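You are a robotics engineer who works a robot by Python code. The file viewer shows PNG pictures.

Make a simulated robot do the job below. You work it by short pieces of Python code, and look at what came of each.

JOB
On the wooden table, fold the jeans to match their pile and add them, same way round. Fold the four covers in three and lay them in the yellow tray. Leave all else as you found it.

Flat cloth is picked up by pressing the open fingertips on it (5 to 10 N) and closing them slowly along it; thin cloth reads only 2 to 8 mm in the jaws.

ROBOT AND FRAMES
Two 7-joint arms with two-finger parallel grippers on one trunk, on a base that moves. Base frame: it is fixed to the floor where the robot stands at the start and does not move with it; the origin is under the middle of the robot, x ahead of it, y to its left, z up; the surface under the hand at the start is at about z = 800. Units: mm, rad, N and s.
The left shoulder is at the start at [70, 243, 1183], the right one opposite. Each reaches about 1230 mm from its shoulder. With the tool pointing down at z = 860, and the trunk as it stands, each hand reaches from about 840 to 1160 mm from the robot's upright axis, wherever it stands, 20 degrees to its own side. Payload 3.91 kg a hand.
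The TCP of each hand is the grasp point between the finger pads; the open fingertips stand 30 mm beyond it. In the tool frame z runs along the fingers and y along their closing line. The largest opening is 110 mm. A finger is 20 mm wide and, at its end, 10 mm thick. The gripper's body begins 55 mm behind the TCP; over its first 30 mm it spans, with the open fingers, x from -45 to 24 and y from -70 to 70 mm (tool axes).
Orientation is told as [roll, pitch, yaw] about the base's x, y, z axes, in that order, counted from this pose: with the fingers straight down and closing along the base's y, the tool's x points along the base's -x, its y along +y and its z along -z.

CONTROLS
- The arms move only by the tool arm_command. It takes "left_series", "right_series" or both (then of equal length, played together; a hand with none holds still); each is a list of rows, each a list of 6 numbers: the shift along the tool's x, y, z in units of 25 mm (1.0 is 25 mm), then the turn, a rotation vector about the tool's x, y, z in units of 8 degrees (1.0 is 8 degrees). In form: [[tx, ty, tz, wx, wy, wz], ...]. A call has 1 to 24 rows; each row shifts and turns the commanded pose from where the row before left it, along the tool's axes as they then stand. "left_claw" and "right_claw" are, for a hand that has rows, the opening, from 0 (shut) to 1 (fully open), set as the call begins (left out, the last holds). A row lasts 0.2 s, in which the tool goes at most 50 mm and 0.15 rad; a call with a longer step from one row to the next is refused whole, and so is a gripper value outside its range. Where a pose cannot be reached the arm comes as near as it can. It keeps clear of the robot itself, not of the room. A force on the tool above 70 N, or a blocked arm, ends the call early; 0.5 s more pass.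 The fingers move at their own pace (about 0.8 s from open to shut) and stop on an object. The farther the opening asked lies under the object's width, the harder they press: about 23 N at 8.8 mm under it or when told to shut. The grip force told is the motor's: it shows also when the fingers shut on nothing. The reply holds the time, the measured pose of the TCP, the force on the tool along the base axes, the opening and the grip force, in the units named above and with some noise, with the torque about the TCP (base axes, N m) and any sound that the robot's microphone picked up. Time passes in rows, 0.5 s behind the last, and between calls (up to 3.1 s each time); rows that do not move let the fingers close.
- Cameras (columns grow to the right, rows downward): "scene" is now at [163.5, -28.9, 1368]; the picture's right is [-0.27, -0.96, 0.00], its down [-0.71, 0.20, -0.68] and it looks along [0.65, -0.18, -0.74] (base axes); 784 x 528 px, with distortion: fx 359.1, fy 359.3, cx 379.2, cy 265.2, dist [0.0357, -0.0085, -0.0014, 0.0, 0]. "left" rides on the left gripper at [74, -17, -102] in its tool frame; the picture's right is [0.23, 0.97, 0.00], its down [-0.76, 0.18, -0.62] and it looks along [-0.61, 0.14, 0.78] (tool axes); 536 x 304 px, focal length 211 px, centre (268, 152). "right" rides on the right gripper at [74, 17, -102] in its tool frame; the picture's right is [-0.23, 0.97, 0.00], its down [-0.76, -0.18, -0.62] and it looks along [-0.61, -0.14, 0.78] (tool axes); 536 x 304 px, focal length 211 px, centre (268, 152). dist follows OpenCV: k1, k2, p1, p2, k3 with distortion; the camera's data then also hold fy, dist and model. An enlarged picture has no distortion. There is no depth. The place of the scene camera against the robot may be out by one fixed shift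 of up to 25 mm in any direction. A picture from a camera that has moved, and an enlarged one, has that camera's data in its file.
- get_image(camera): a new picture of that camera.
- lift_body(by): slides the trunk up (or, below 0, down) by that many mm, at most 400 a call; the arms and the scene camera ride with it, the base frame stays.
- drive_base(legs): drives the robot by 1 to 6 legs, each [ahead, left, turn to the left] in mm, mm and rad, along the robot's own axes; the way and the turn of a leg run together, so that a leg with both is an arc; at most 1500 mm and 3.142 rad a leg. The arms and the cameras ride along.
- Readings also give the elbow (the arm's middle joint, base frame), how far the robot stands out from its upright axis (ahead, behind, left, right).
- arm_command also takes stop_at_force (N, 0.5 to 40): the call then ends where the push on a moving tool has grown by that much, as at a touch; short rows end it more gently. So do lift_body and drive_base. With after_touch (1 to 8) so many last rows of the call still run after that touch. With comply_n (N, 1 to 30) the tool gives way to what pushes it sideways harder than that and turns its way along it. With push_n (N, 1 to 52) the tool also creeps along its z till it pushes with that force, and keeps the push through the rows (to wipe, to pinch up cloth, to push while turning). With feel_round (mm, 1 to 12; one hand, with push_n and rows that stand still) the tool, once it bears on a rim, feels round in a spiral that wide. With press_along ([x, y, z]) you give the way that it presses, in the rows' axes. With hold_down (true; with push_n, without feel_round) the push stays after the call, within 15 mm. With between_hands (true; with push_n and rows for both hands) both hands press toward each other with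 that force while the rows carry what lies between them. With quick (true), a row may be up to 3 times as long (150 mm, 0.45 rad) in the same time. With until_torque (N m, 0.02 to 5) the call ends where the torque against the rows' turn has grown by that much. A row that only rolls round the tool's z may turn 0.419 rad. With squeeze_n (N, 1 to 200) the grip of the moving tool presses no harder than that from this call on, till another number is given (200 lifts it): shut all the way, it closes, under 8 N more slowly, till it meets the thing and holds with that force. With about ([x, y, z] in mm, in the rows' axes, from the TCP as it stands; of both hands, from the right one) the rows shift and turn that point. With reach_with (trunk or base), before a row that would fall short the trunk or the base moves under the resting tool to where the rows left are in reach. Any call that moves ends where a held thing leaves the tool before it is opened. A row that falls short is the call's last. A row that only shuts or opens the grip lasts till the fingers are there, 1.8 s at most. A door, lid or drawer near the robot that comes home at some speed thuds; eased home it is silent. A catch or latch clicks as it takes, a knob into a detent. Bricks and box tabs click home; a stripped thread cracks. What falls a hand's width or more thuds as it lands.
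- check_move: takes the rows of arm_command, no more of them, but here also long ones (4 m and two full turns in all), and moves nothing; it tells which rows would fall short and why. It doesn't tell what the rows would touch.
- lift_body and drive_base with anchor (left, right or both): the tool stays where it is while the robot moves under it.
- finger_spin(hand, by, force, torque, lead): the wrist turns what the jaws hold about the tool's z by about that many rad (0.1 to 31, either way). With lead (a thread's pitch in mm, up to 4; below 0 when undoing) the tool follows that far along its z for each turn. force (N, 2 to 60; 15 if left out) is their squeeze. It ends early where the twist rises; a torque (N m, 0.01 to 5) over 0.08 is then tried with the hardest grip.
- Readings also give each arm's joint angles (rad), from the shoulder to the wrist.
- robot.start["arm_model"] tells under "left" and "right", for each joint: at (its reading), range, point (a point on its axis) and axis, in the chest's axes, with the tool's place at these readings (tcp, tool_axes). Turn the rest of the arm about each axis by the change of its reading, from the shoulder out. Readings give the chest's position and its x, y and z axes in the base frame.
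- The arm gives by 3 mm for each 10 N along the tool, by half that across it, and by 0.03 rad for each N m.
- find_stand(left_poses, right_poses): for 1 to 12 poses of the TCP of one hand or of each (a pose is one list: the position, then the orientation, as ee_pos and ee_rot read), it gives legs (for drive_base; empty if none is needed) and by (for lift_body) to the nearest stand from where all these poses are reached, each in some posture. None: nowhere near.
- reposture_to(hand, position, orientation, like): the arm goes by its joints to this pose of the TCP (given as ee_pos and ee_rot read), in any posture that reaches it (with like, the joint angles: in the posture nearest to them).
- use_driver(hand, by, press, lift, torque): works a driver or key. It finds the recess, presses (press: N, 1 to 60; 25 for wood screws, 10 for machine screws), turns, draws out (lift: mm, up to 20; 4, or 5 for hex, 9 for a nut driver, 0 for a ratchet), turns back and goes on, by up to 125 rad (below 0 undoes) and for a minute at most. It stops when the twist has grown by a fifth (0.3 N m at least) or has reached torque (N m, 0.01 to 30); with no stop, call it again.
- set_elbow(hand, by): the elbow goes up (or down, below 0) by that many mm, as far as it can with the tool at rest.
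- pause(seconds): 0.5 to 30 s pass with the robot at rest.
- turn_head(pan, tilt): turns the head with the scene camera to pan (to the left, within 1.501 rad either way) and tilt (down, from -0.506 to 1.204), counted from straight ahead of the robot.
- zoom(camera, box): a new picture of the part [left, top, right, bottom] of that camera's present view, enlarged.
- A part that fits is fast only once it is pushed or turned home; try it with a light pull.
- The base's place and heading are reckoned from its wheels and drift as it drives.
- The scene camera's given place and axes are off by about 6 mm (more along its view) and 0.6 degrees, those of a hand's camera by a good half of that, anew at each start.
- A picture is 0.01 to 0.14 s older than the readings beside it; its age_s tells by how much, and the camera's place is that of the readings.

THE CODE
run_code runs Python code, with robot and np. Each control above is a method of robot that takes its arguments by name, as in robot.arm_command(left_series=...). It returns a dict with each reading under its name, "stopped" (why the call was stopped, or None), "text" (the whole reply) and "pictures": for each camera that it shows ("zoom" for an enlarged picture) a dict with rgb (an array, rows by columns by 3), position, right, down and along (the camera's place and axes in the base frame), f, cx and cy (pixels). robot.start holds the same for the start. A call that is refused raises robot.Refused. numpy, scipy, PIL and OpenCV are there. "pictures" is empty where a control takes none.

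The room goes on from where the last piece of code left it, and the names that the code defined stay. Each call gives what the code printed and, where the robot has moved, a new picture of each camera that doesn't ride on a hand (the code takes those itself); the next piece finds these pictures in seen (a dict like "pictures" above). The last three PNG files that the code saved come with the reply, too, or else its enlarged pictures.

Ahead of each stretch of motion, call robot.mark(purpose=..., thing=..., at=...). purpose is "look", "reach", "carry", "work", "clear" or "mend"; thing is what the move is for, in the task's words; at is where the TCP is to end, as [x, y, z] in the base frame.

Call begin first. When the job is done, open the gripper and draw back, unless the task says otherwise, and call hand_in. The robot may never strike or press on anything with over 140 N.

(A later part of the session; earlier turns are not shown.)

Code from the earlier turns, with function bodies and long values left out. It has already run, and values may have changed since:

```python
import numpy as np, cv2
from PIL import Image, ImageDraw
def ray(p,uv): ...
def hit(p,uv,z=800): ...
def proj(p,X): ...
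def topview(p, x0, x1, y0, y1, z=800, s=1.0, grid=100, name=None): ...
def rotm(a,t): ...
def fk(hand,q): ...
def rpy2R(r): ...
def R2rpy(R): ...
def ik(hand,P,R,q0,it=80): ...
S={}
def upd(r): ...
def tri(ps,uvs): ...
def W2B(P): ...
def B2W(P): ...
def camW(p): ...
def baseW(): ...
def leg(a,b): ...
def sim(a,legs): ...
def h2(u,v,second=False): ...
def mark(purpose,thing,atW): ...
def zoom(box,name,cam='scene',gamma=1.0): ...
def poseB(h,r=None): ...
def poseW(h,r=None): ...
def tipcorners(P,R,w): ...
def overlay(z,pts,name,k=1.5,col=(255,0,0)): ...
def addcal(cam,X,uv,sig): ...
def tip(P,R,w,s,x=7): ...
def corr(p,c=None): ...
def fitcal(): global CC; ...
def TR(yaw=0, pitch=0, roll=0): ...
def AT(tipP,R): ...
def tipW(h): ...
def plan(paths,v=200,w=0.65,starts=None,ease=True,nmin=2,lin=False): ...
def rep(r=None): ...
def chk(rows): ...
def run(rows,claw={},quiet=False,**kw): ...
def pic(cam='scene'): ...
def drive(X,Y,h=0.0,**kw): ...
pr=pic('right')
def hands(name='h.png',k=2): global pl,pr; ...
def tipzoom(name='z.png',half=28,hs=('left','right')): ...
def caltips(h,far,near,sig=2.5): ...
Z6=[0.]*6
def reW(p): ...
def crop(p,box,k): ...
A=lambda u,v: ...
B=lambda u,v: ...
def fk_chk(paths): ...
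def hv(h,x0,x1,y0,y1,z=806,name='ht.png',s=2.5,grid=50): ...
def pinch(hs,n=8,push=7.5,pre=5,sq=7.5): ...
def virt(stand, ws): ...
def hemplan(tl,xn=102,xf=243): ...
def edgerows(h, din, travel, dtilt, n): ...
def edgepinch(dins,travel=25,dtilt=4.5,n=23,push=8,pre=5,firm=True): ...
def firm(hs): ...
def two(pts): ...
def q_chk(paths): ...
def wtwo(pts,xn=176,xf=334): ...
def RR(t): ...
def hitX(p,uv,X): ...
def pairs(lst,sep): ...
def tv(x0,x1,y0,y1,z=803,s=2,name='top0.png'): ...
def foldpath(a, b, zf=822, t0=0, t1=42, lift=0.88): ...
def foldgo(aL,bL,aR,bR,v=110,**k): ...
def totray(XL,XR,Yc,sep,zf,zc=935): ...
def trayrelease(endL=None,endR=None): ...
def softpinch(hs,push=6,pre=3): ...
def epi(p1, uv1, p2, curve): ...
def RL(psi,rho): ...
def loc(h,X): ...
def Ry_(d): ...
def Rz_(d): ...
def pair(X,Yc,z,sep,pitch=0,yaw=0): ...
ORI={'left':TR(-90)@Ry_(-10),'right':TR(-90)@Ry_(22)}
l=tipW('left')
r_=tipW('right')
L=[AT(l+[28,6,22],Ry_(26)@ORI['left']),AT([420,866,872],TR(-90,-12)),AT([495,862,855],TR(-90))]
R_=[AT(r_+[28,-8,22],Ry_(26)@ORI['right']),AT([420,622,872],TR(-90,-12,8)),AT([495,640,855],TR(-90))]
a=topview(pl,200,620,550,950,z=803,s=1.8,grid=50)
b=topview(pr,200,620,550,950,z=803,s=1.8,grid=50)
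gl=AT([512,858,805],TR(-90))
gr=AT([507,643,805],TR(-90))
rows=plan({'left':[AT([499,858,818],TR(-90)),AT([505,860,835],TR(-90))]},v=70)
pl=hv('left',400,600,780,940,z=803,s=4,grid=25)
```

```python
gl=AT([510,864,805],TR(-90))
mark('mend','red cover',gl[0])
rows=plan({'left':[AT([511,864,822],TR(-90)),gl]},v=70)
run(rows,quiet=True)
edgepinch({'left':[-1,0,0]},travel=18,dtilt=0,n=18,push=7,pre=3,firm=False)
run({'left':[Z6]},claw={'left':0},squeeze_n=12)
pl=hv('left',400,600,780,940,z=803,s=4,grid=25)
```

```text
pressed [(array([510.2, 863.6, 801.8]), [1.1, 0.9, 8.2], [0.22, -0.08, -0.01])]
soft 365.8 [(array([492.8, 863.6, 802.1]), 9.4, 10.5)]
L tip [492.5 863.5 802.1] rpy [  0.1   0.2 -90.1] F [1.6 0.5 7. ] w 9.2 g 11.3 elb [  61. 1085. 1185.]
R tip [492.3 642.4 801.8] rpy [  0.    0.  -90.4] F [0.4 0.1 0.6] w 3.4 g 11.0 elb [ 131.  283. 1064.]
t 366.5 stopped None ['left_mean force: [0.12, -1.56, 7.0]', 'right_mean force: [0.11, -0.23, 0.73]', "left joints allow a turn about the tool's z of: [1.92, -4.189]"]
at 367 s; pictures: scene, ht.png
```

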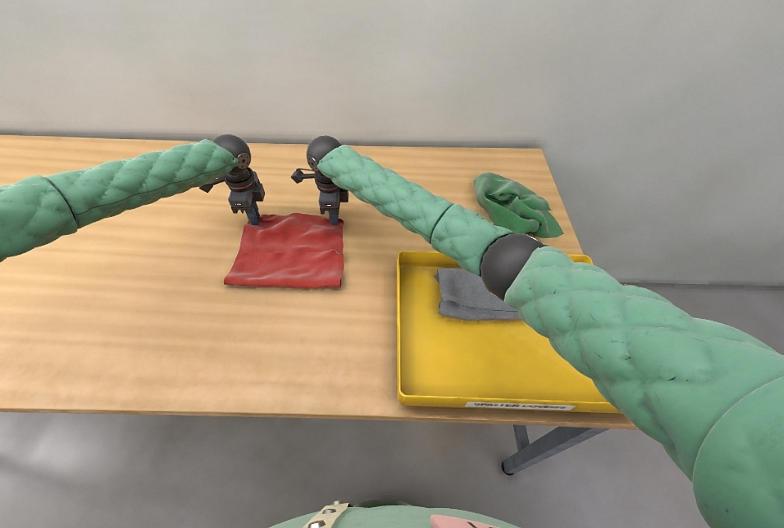

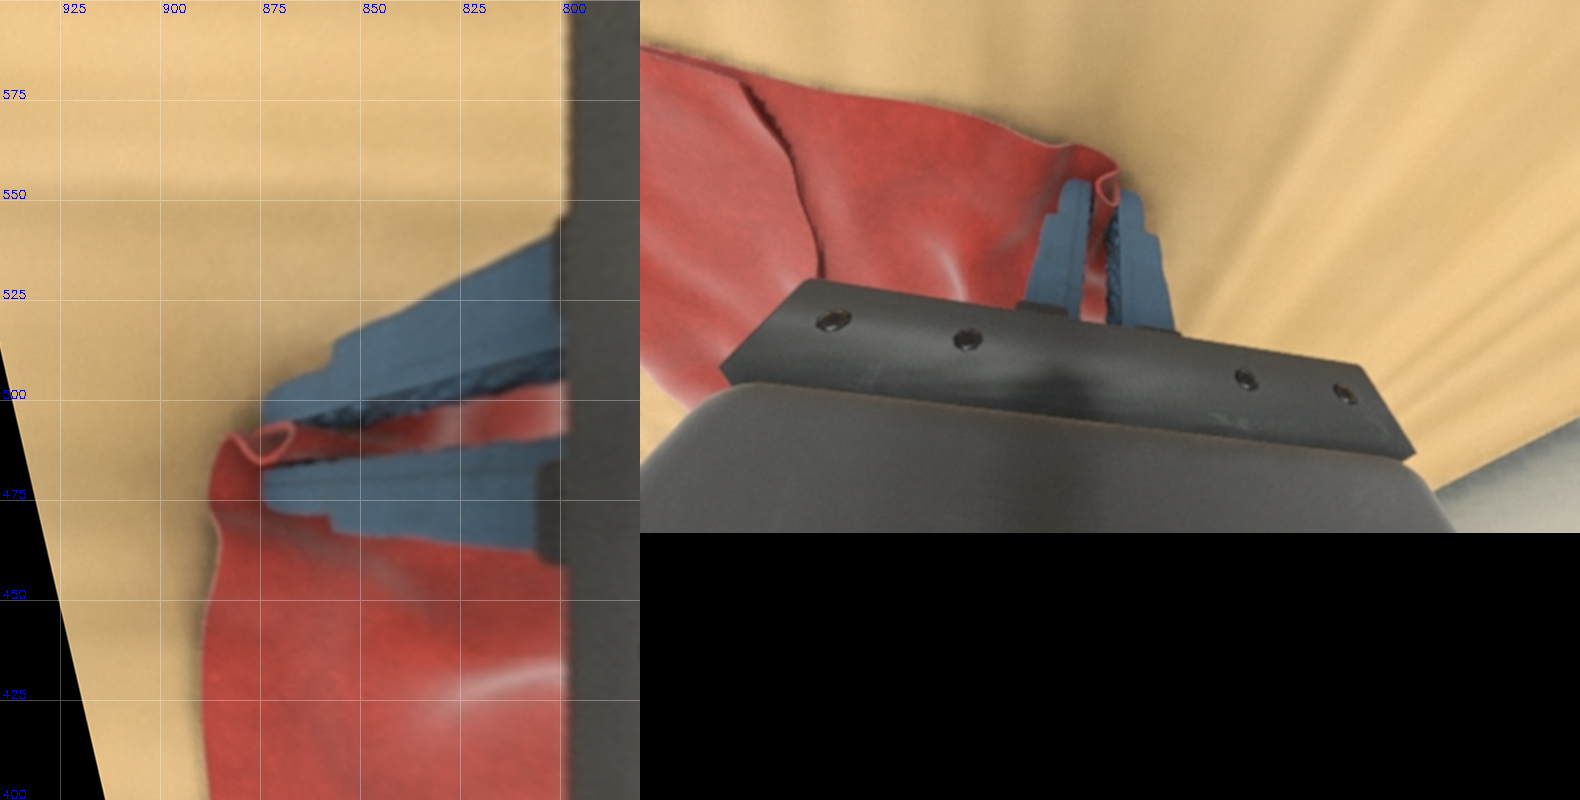

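```python
zz=tv(200,600,550,950,s=2,z=808)
a=topview(pic('left'),200,620,550,950,z=808,s=1.8,grid=50); b=topview(pic('right'),200,620,550,950,z=808,s=1.8,grid=50)
Image.fromarray(np.hstack([a,b])).save('ht.png')
```

```text
at 367 s; pictures: top0.png, ht.png
```

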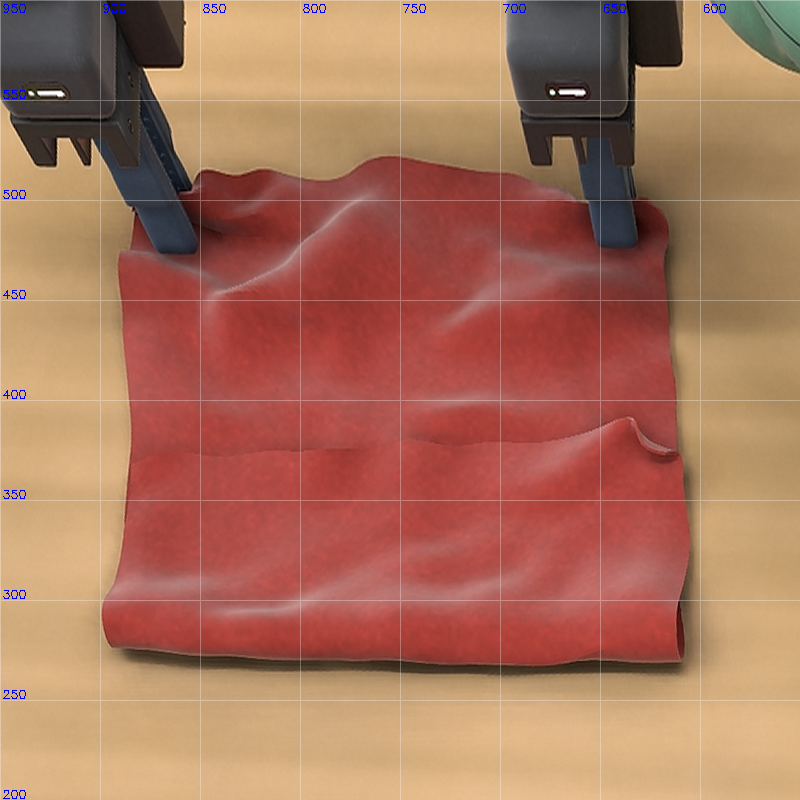

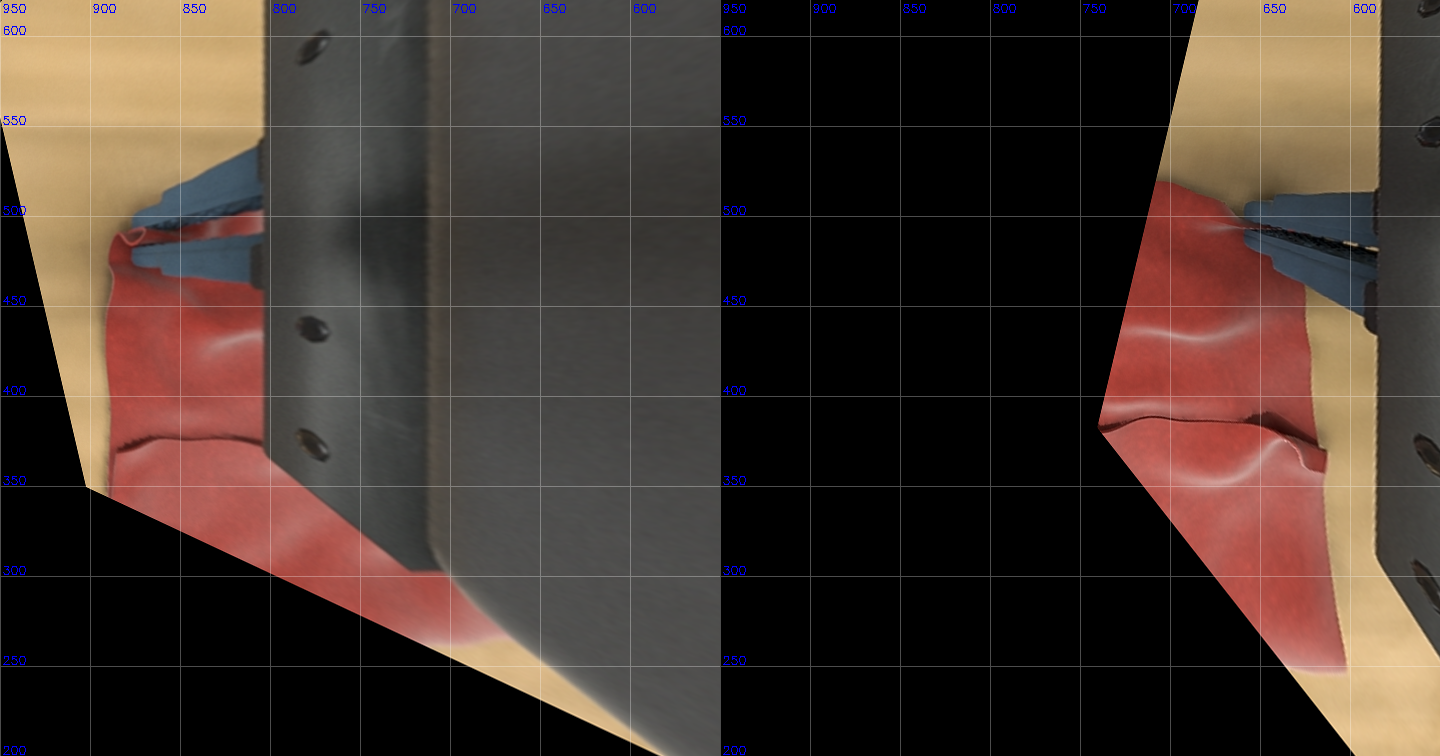

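```python
YAW={'left':-90,'right':-90}
def foldgo(aL,bL,aR,bR,v=110,**k):
    rows=plan({'left':[AT(p[:3],TR(YAW['left'],p[3])) for p in foldpath(aL,bL,**k)],'right':[AT(p[:3],TR(YAW['right'],p[3])) for p in foldpath(aR,bR,**k)]},v=v)
    if 'every row' in chk(rows): return run(rows)
mark('work','red cover',AT([300,869,826],TR(-90,42))[0])
foldgo(tipW('left')[:2],(300,869),tipW('right')[:2],(295,633),zf=826)
zz=tv(200,600,550,950,s=2,z=812)
hands()
```

```text
14 rows: every row is in reach
L tip [320.9 868.3 842.7] rpy [ 35.5  -0.1 -89.9] F [ 0.4 -0.3 -0.3] w 3.1 g 11.3 elb [-119. 1217. 1211.]
R tip [319.  633.5 848.3] rpy [ 35.9  -0.2 -89.7] F [0.1 0.  0.4] w 3.4 g 10.9 elb [ -3. 173. 942.]
t 369.6 stopped stopped in row 14 (right hand): the arm was blocked (forearm on something outside); the commanded pose is now the measured one ["left joints allow a turn about the tool's z of: [3.316, -4.887]", "right joints allow a turn about the tool's z of: [0.698, -6.283]", 'the right forearm leant on something, up to 37 N', 'stops so far: 1', 'stopped in row 14 (right hand): the arm was blocked (forearm on something outside); the commanded pose is now the measured one']
at 370 s; pictures: scene, top0.png, h.png
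```

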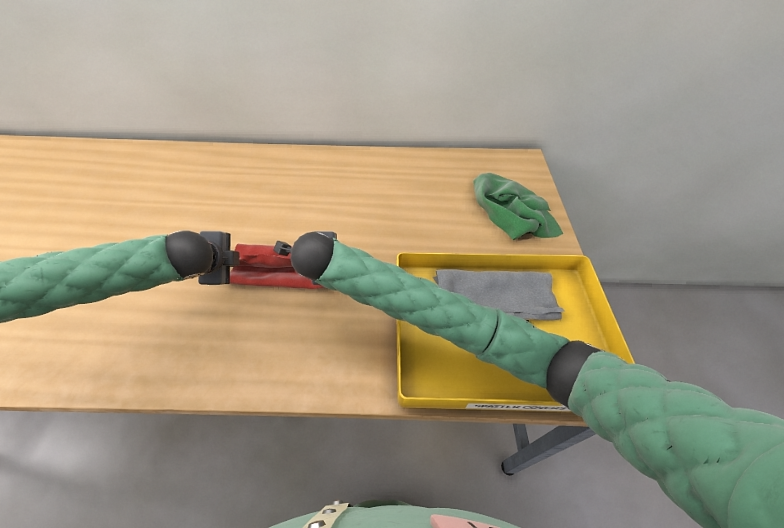

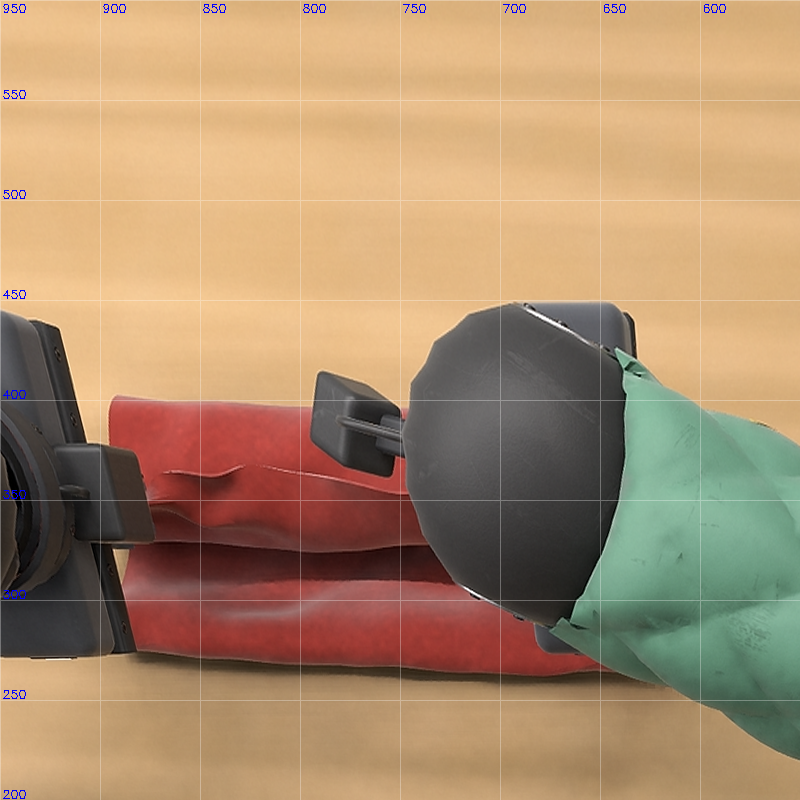

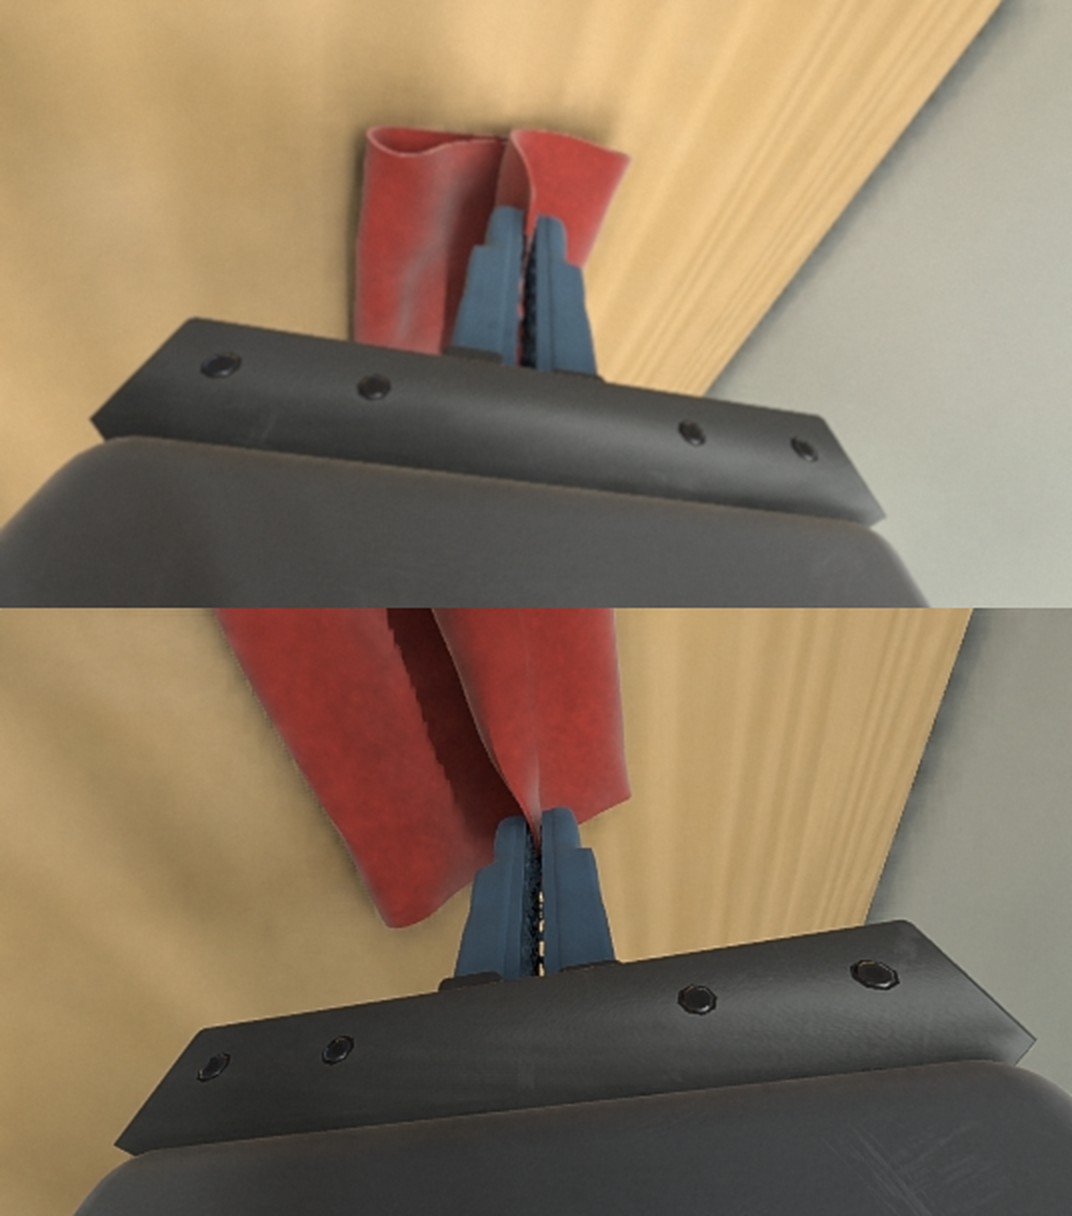

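```python
mark('mend','red cover',poseW('right')[0])
r=upd(robot.set_elbow(hand='right',by=250)); rep(r)
print(S['right_joint angles']); print(S['left_joint angles'])
print([(j['range']) for j in robot.start['arm_model']['right']['joints']] if 'joints' in robot.start['arm_model']['right'] else robot.start['arm_model']['right'])
```

```text
L tip [320.7 868.2 843.8] rpy [ 35.5  -0.1 -89.9] F [ 0.5 -0.3 -0.5] w 3.1 g 11.4 elb [-120. 1218. 1212.]
R tip [317.8 633.1 849.1] rpy [ 35.9  -0.2 -89.8] F [-0.   0.1  0. ] w 3.4 g 11.2 elb [  89.  137. 1031.]
t 371.2 stopped None ['right hand out of reach, approached as far as the arm can: row 1', 'the right forearm leant on something, up to 11 N', 'stops so far: 1']
[0.834, 0.283, -1.442, 1.792, 0.234, -1.536, 3.004]
[0.799, 1.154, -1.395, 2.018, 0.419, -0.93, -0.335]
{'at': [0.99868, 0.47979, -0.67178, 1.45892, 0.92415, -2.02423, 0.58521], 'range': [[-1.15192, 2.96706], [-0.40143, 2.56563], [-2.56563, 2.56563], [0.03491, 2.51327], [-2.86234, 2.86234], [-2.00713, 2.00713], [-3.00197, 3.00197]], 'point': [[55.9, -154.4, 1.6], [55.9, -241.1, 1.7], [177.8, -316.0, -74.6], [486.8, -470.5, -234.0], [629.9, -410.3, -180.9], [880.7, -241.4, -26.8], [882.0, -241.5, -81.8]], 'axis': [[0.0, -1.0, 0.0012], [-0.5314, -0.001, -0.8471], [0.7515, -0.4621, -0.4708], [0.0246, -0.6935, 0.72], [0.7391, 0.4976, 0.454], [0.5521, -0.8336, 0.0149], [0.0232, -0.0025, -0.9997]], 'slides': [False, False, False, False, False, False, False], 'tcp': [885.1, -241.9, -216.7], 'tool_axes': [[-0.9997, 0.0001, -0.0232], [0.0002, 1.0, -0.0025], [0.0232, -0.0025, -0.9997]]}
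at 371 s; pictures: scene
```

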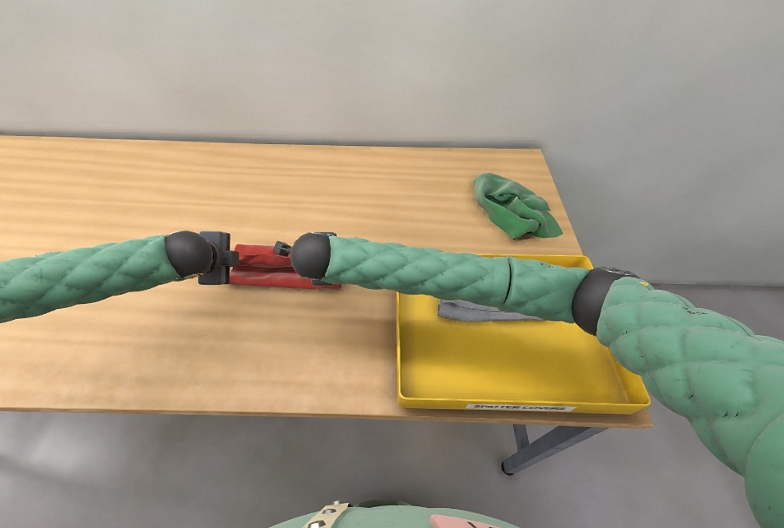

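```python
mark('work','red cover',AT([300,869,827],TR(-90,40))[0])
rows=plan({'left':[AT([300,869,827],TR(-90,40))],'right':[AT([296,633,827],TR(-75,38))]},v=70,w=0.5)
if 'every row' in chk(rows): run(rows)
print(S['right_joint angles'])
hands()
```

```text
4 rows: every row is in reach
L tip [300.2 869.  826.9] rpy [ 39.9   0.1 -89.9] F [ 0.3 -0.3  0.1] w 3.1 g 11.3 elb [-137. 1221. 1203.]
R tip [296.7 633.3 827.4] rpy [ 37.3  -9.3 -78.1] F [0.1 0.2 0.1] w 3.4 g 11.0 elb [ 49. 141. 990.]
t 372.5 stopped None ["left joints allow a turn about the tool's z of: [3.316, -4.887]", "right joints allow a turn about the tool's z of: [1.047, -6.283]", 'stops so far: 1']
[0.723, 0.276, -1.393, 1.803, 0.094, -1.536, 2.705]
at 373 s; pictures: scene, h.png
```

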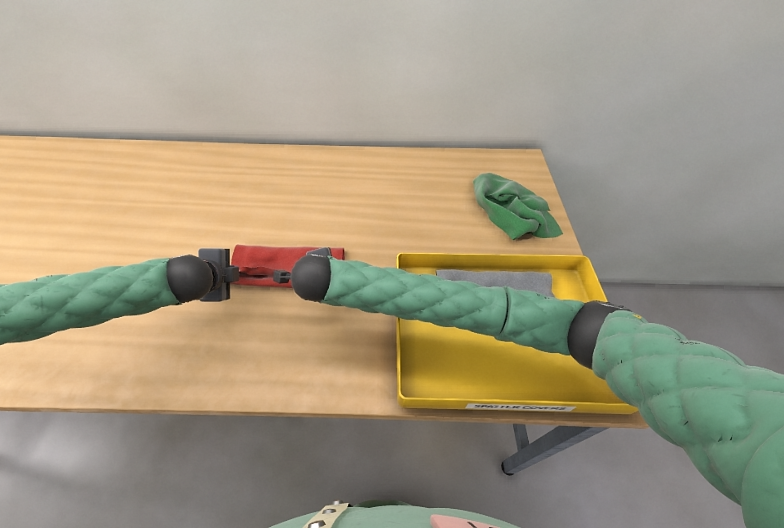

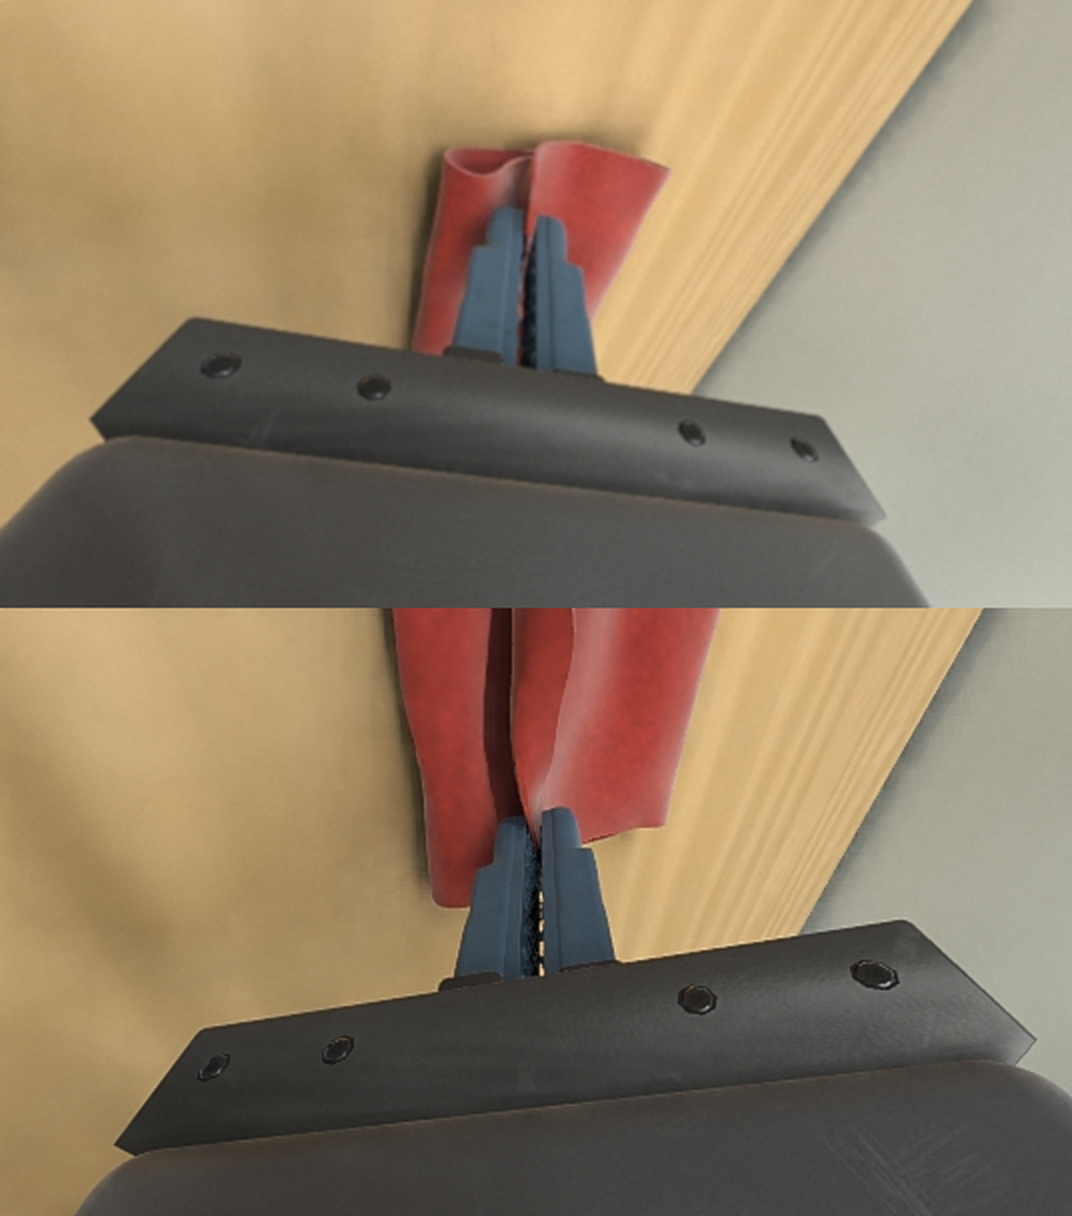

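```python
print(hit(pl,[[334,83],[222,76]],812).round(), hit(pr,[[332,109],[218,148]],812).round())
l=tipW('left'); r_=tipW('right')
mark('clear','red cover',[330,880,900])
L=[AT(l+[-8,0,12],TR(-90,38)),AT(l+[-24,4,42],TR(-85,30)),AT([305,878,885],TR(-40,12)),AT([330,876,868],TR(0,0,-4))]
R_=[AT(r_+[-8,0,12],TR(-72,36)),AT(r_+[-24,-4,44],TR(-62,26)),AT([305,624,888],TR(-28,8)),AT([328,626,868],TR(0,0,4))]
rows=plan({'left':L,'right':R_},v=110,w=0.7)
if 'every row' in chk(rows):
    run({h:[Z6]+rows[h][:4] for h in rows},claw={'left':.22,'right':.22},quiet=True)
    print(S['right_elbow'])
    mark('reach','red cover',L[-1][0])
    run({h:rows[h][4:] for h in rows},claw={'left':.46,'right':.46})
zz=tv(200,500,550,950,s=2,z=812)
hands()
```

```text
[[396. 884. 812.]
 [269. 896. 812.]] [[398. 606. 812.]
 [263. 614. 812.]]
15 rows: every row is in reach
[594.0, 247.0, 1028.0]
L tip [329.6 876.3 867.7] rpy [-4.2 -0.2 -0.2] F [-0.4  0.2  0.1] w 50.1 g 0.2 elb [ -72. 1187. 1189.]
R tip [328.  625.6 866.9] rpy [ 4.2  0.1 -0.2] F [0.1 0.2 0.1] w 50.4 g 0.0 elb [ 142.  138. 1102.]
t 377.8 stopped None ["left joints allow a turn about the tool's z of: [3.665, -2.793]", "right joints allow a turn about the tool's z of: [2.269, -4.363]", 'stops so far: 1']
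at 378 s; pictures: scene, top0.png, h.png
```

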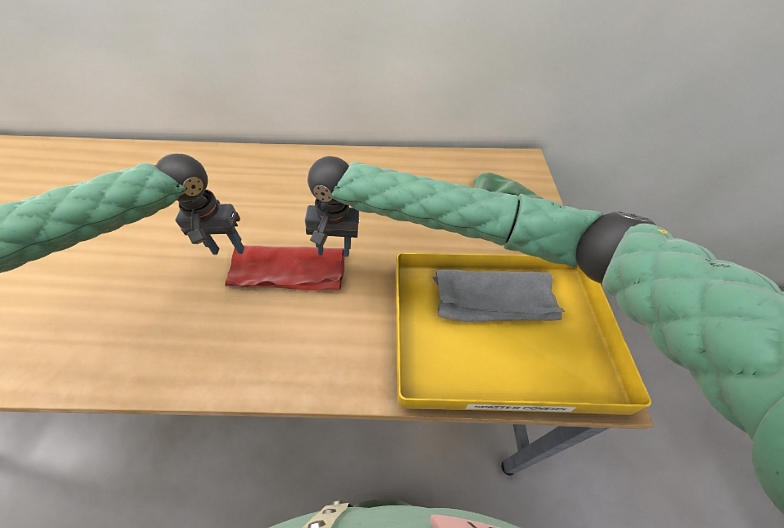

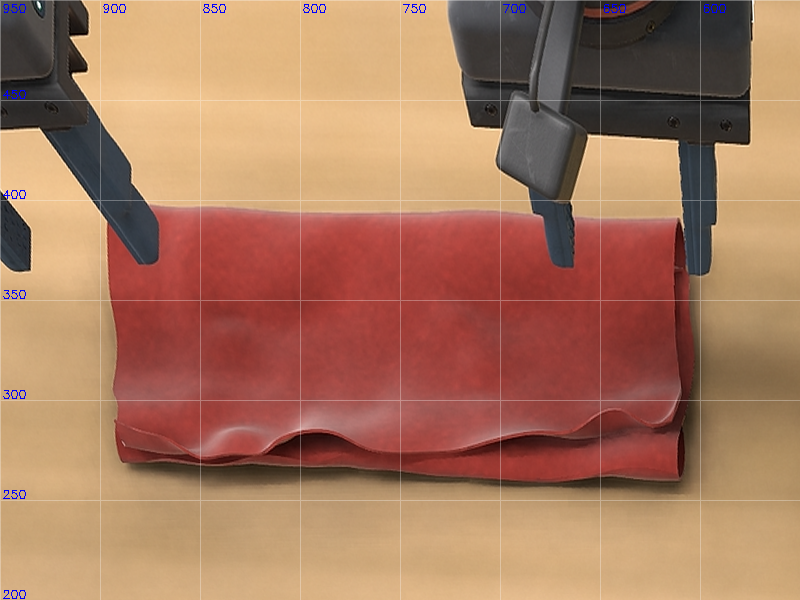

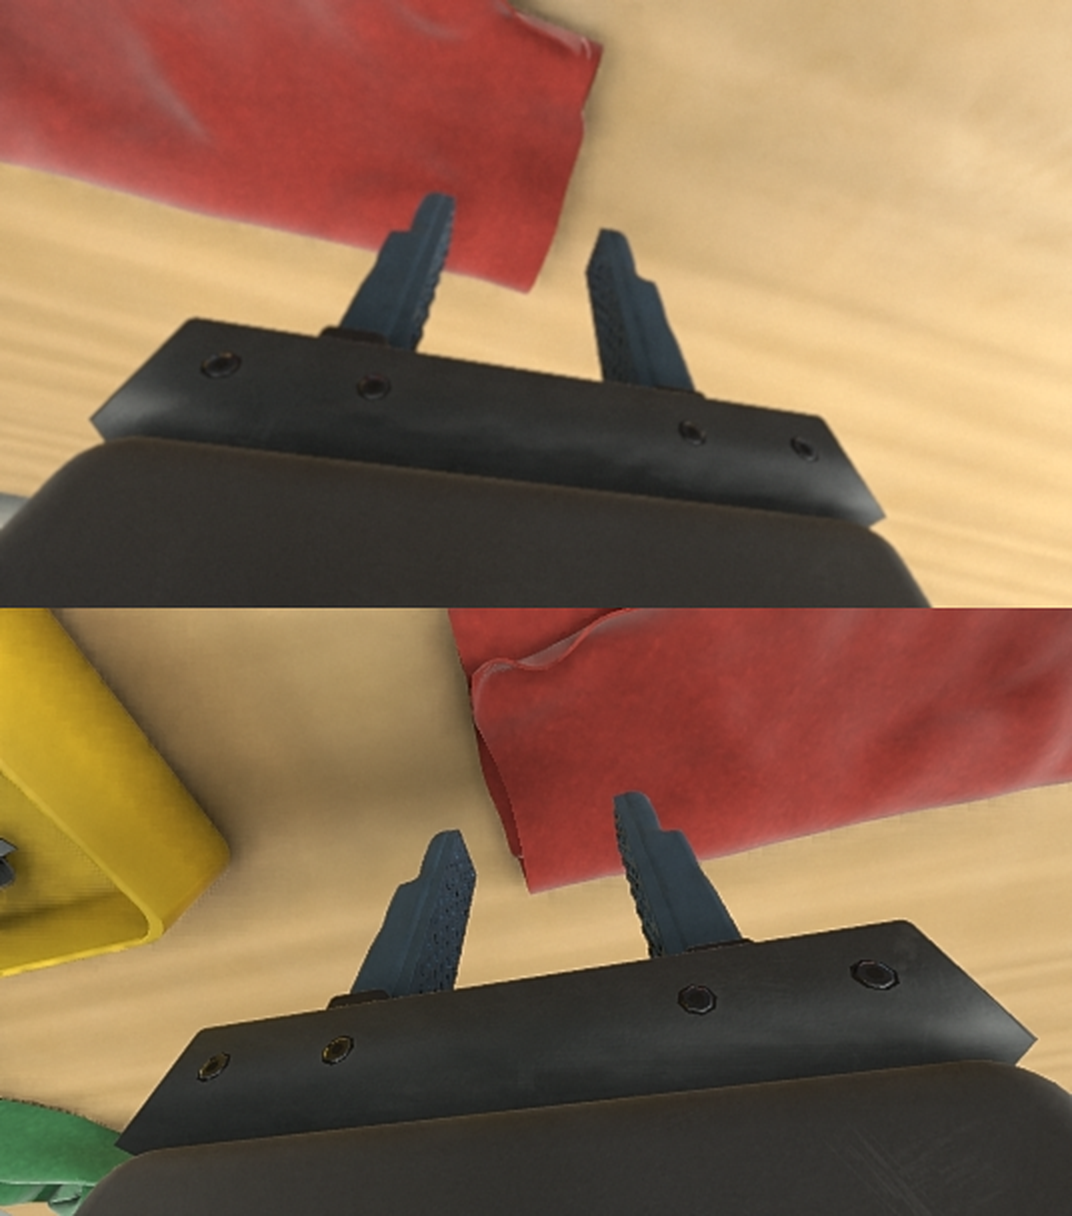

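```python
a=topview(pl,230,430,800,950,z=808,s=3,grid=25); b=topview(pr,230,430,550,700,z=808,s=3,grid=25)
Image.fromarray(np.hstack([a,b])).save('ht.png')
zz=tv(-60,400,-40,520,z=806,s=1.7)
for XT in (85,250):
    print(q_chk({'left':[AT([XT,238+110,900],TR(0,0,-25)),AT([XT,238+100,819],TR(0,0,-28))],'right':[AT([XT,238-110,900],TR(0,0,25)),AT([XT,238-100,819],TR(0,0,28))]}))
```

```text
OK
OK
at 378 s; pictures: scene, ht.png, top0.png
```

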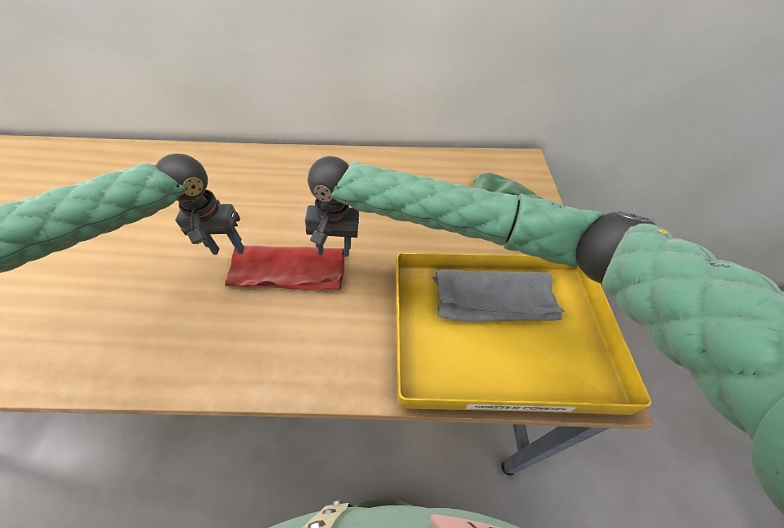

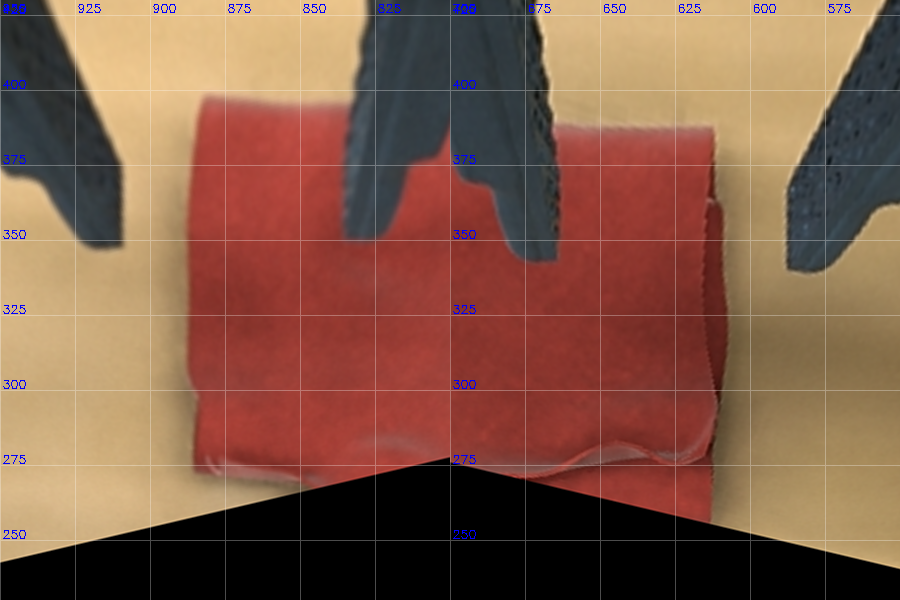

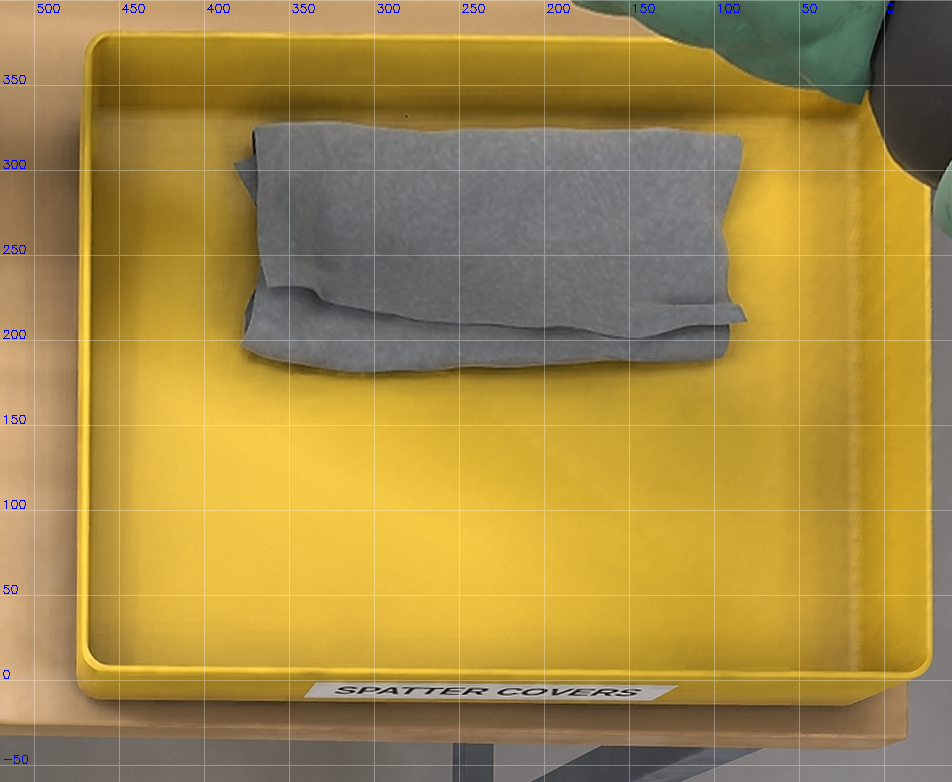

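```python
gl=AT([334,870,808],TR(0,0,-4)); gr=AT([323,625,808],TR(0,0,4))
mark('reach','red cover',gl[0])
rows=plan({'left':[AT([334,872,835],TR(0,0,-4)),gl],'right':[AT([323,624,835],TR(0,0,4)),gr]},v=90)
run(rows,quiet=True)
edgepinch({'left':[0,-1,0],'right':[0,1,0]},travel=20,dtilt=5,n=19,push=7,pre=4,firm=False)
run({'left':[Z6],'right':[Z6]},claw={'left':0,'right':0},squeeze_n=12)
hands()
```

```text
pressed [(array([333.7, 869.4, 802.5]), [0.3, -0.7, 5.4], [-0.04, -0.17, 0.01]), (array([322.7, 625.5, 802.4]), [-1.5, 0.7, 8.3], [0.07, 0.31, -0.02])]
soft 384.5 [(array([334.9, 849.2, 803. ]), 15.0, 5.7), (array([322.2, 645.4, 802.6]), 12.6, 3.9)]
L tip [334.9 849.  804.9] rpy [-8.9 -0.3  0.2] F [ 0.1  2.4 10. ] w 7.9 g 7.8 elb [ -66. 1167. 1152.]
R tip [322.2 646.  802.5] rpy [ 9.   0.2 -0.1] F [ 0.4 -0.7  4.6] w 9.2 g 11.9 elb [ 121.  149. 1067.]
t 385.9 stopped None ['left_mean force: [1.95, -0.52, 8.88]', 'right_mean force: [-1.09, 0.23, 4.99]', "left joints allow a turn about the tool's z of: [3.665, -2.443]", "right joints allow a turn about the tool's z of: [2.269, -4.363]", 'stops so far: 1']
at 386 s; pictures: scene, h.png
```

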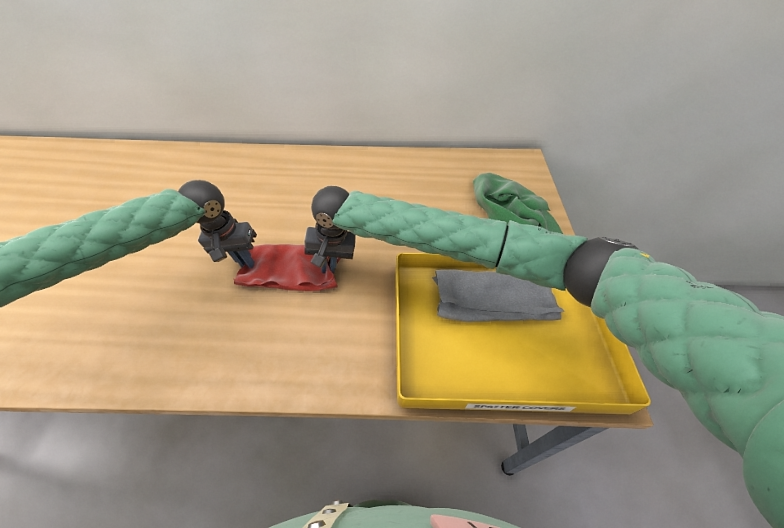

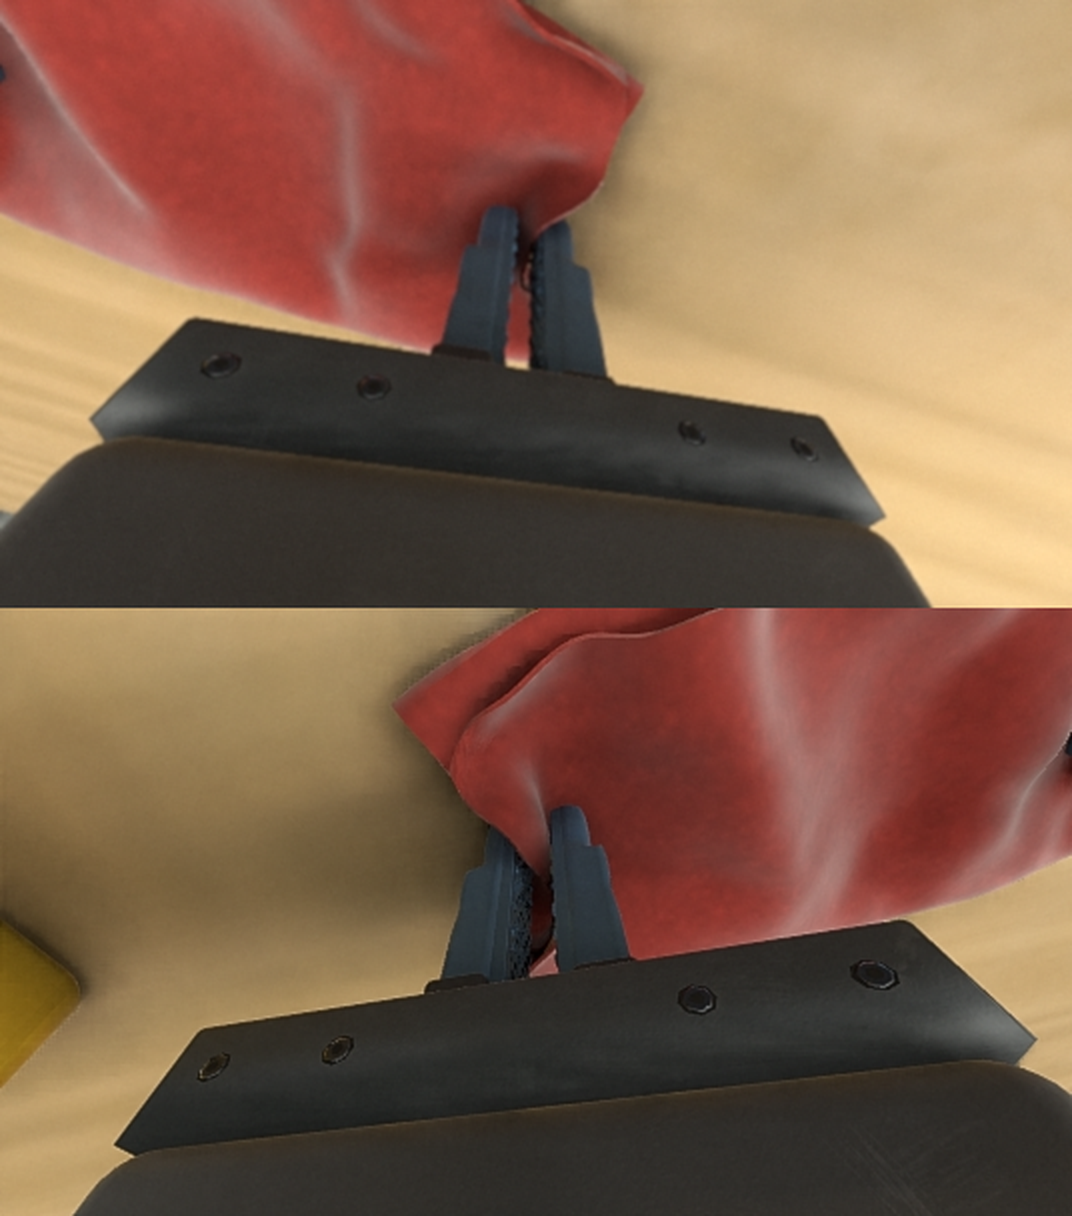

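```python
l=tipW('left'); r_=tipW('right')
mark('carry','red cover',AT([l[0]-15,l[1]-10,905],TR(0,0,-25))[0])
rows=plan({'left':[AT(l+[0,1,35],TR(0,0,-14)),AT([l[0]-15,l[1]-8,905],TR(0,0,-25))],'right':[AT(r_+[0,-1,37],TR(0,0,14)),AT([r_[0]-10,r_[1]-14,905],TR(0,0,25))]},v=110)
if 'every row' in chk(rows): run(rows)
hands()
z1=corr(zoom([200,190,400,320],'z1.png',gamma=0.8))
```

```text
6 rows: every row is in reach
L tip [319.5 840.8 900.3] rpy [-24.7   0.1  -0.2] F [-0.8 -0.2 -0.2] w 4.3 g 10.9 elb [-103. 1201. 1186.]
R tip [312.1 632.3 903.4] rpy [24.8  0.1  0.2] F [0.  0.7 0. ] w 8.2 g 10.6 elb [ 102.   80. 1073.]
t 387.6 stopped None ["left joints allow a turn about the tool's z of: [3.491, -2.443]", "right joints allow a turn about the tool's z of: [2.269, -4.363]", 'stops so far: 1']
at 388 s; pictures: scene, h.png, z1.png
```

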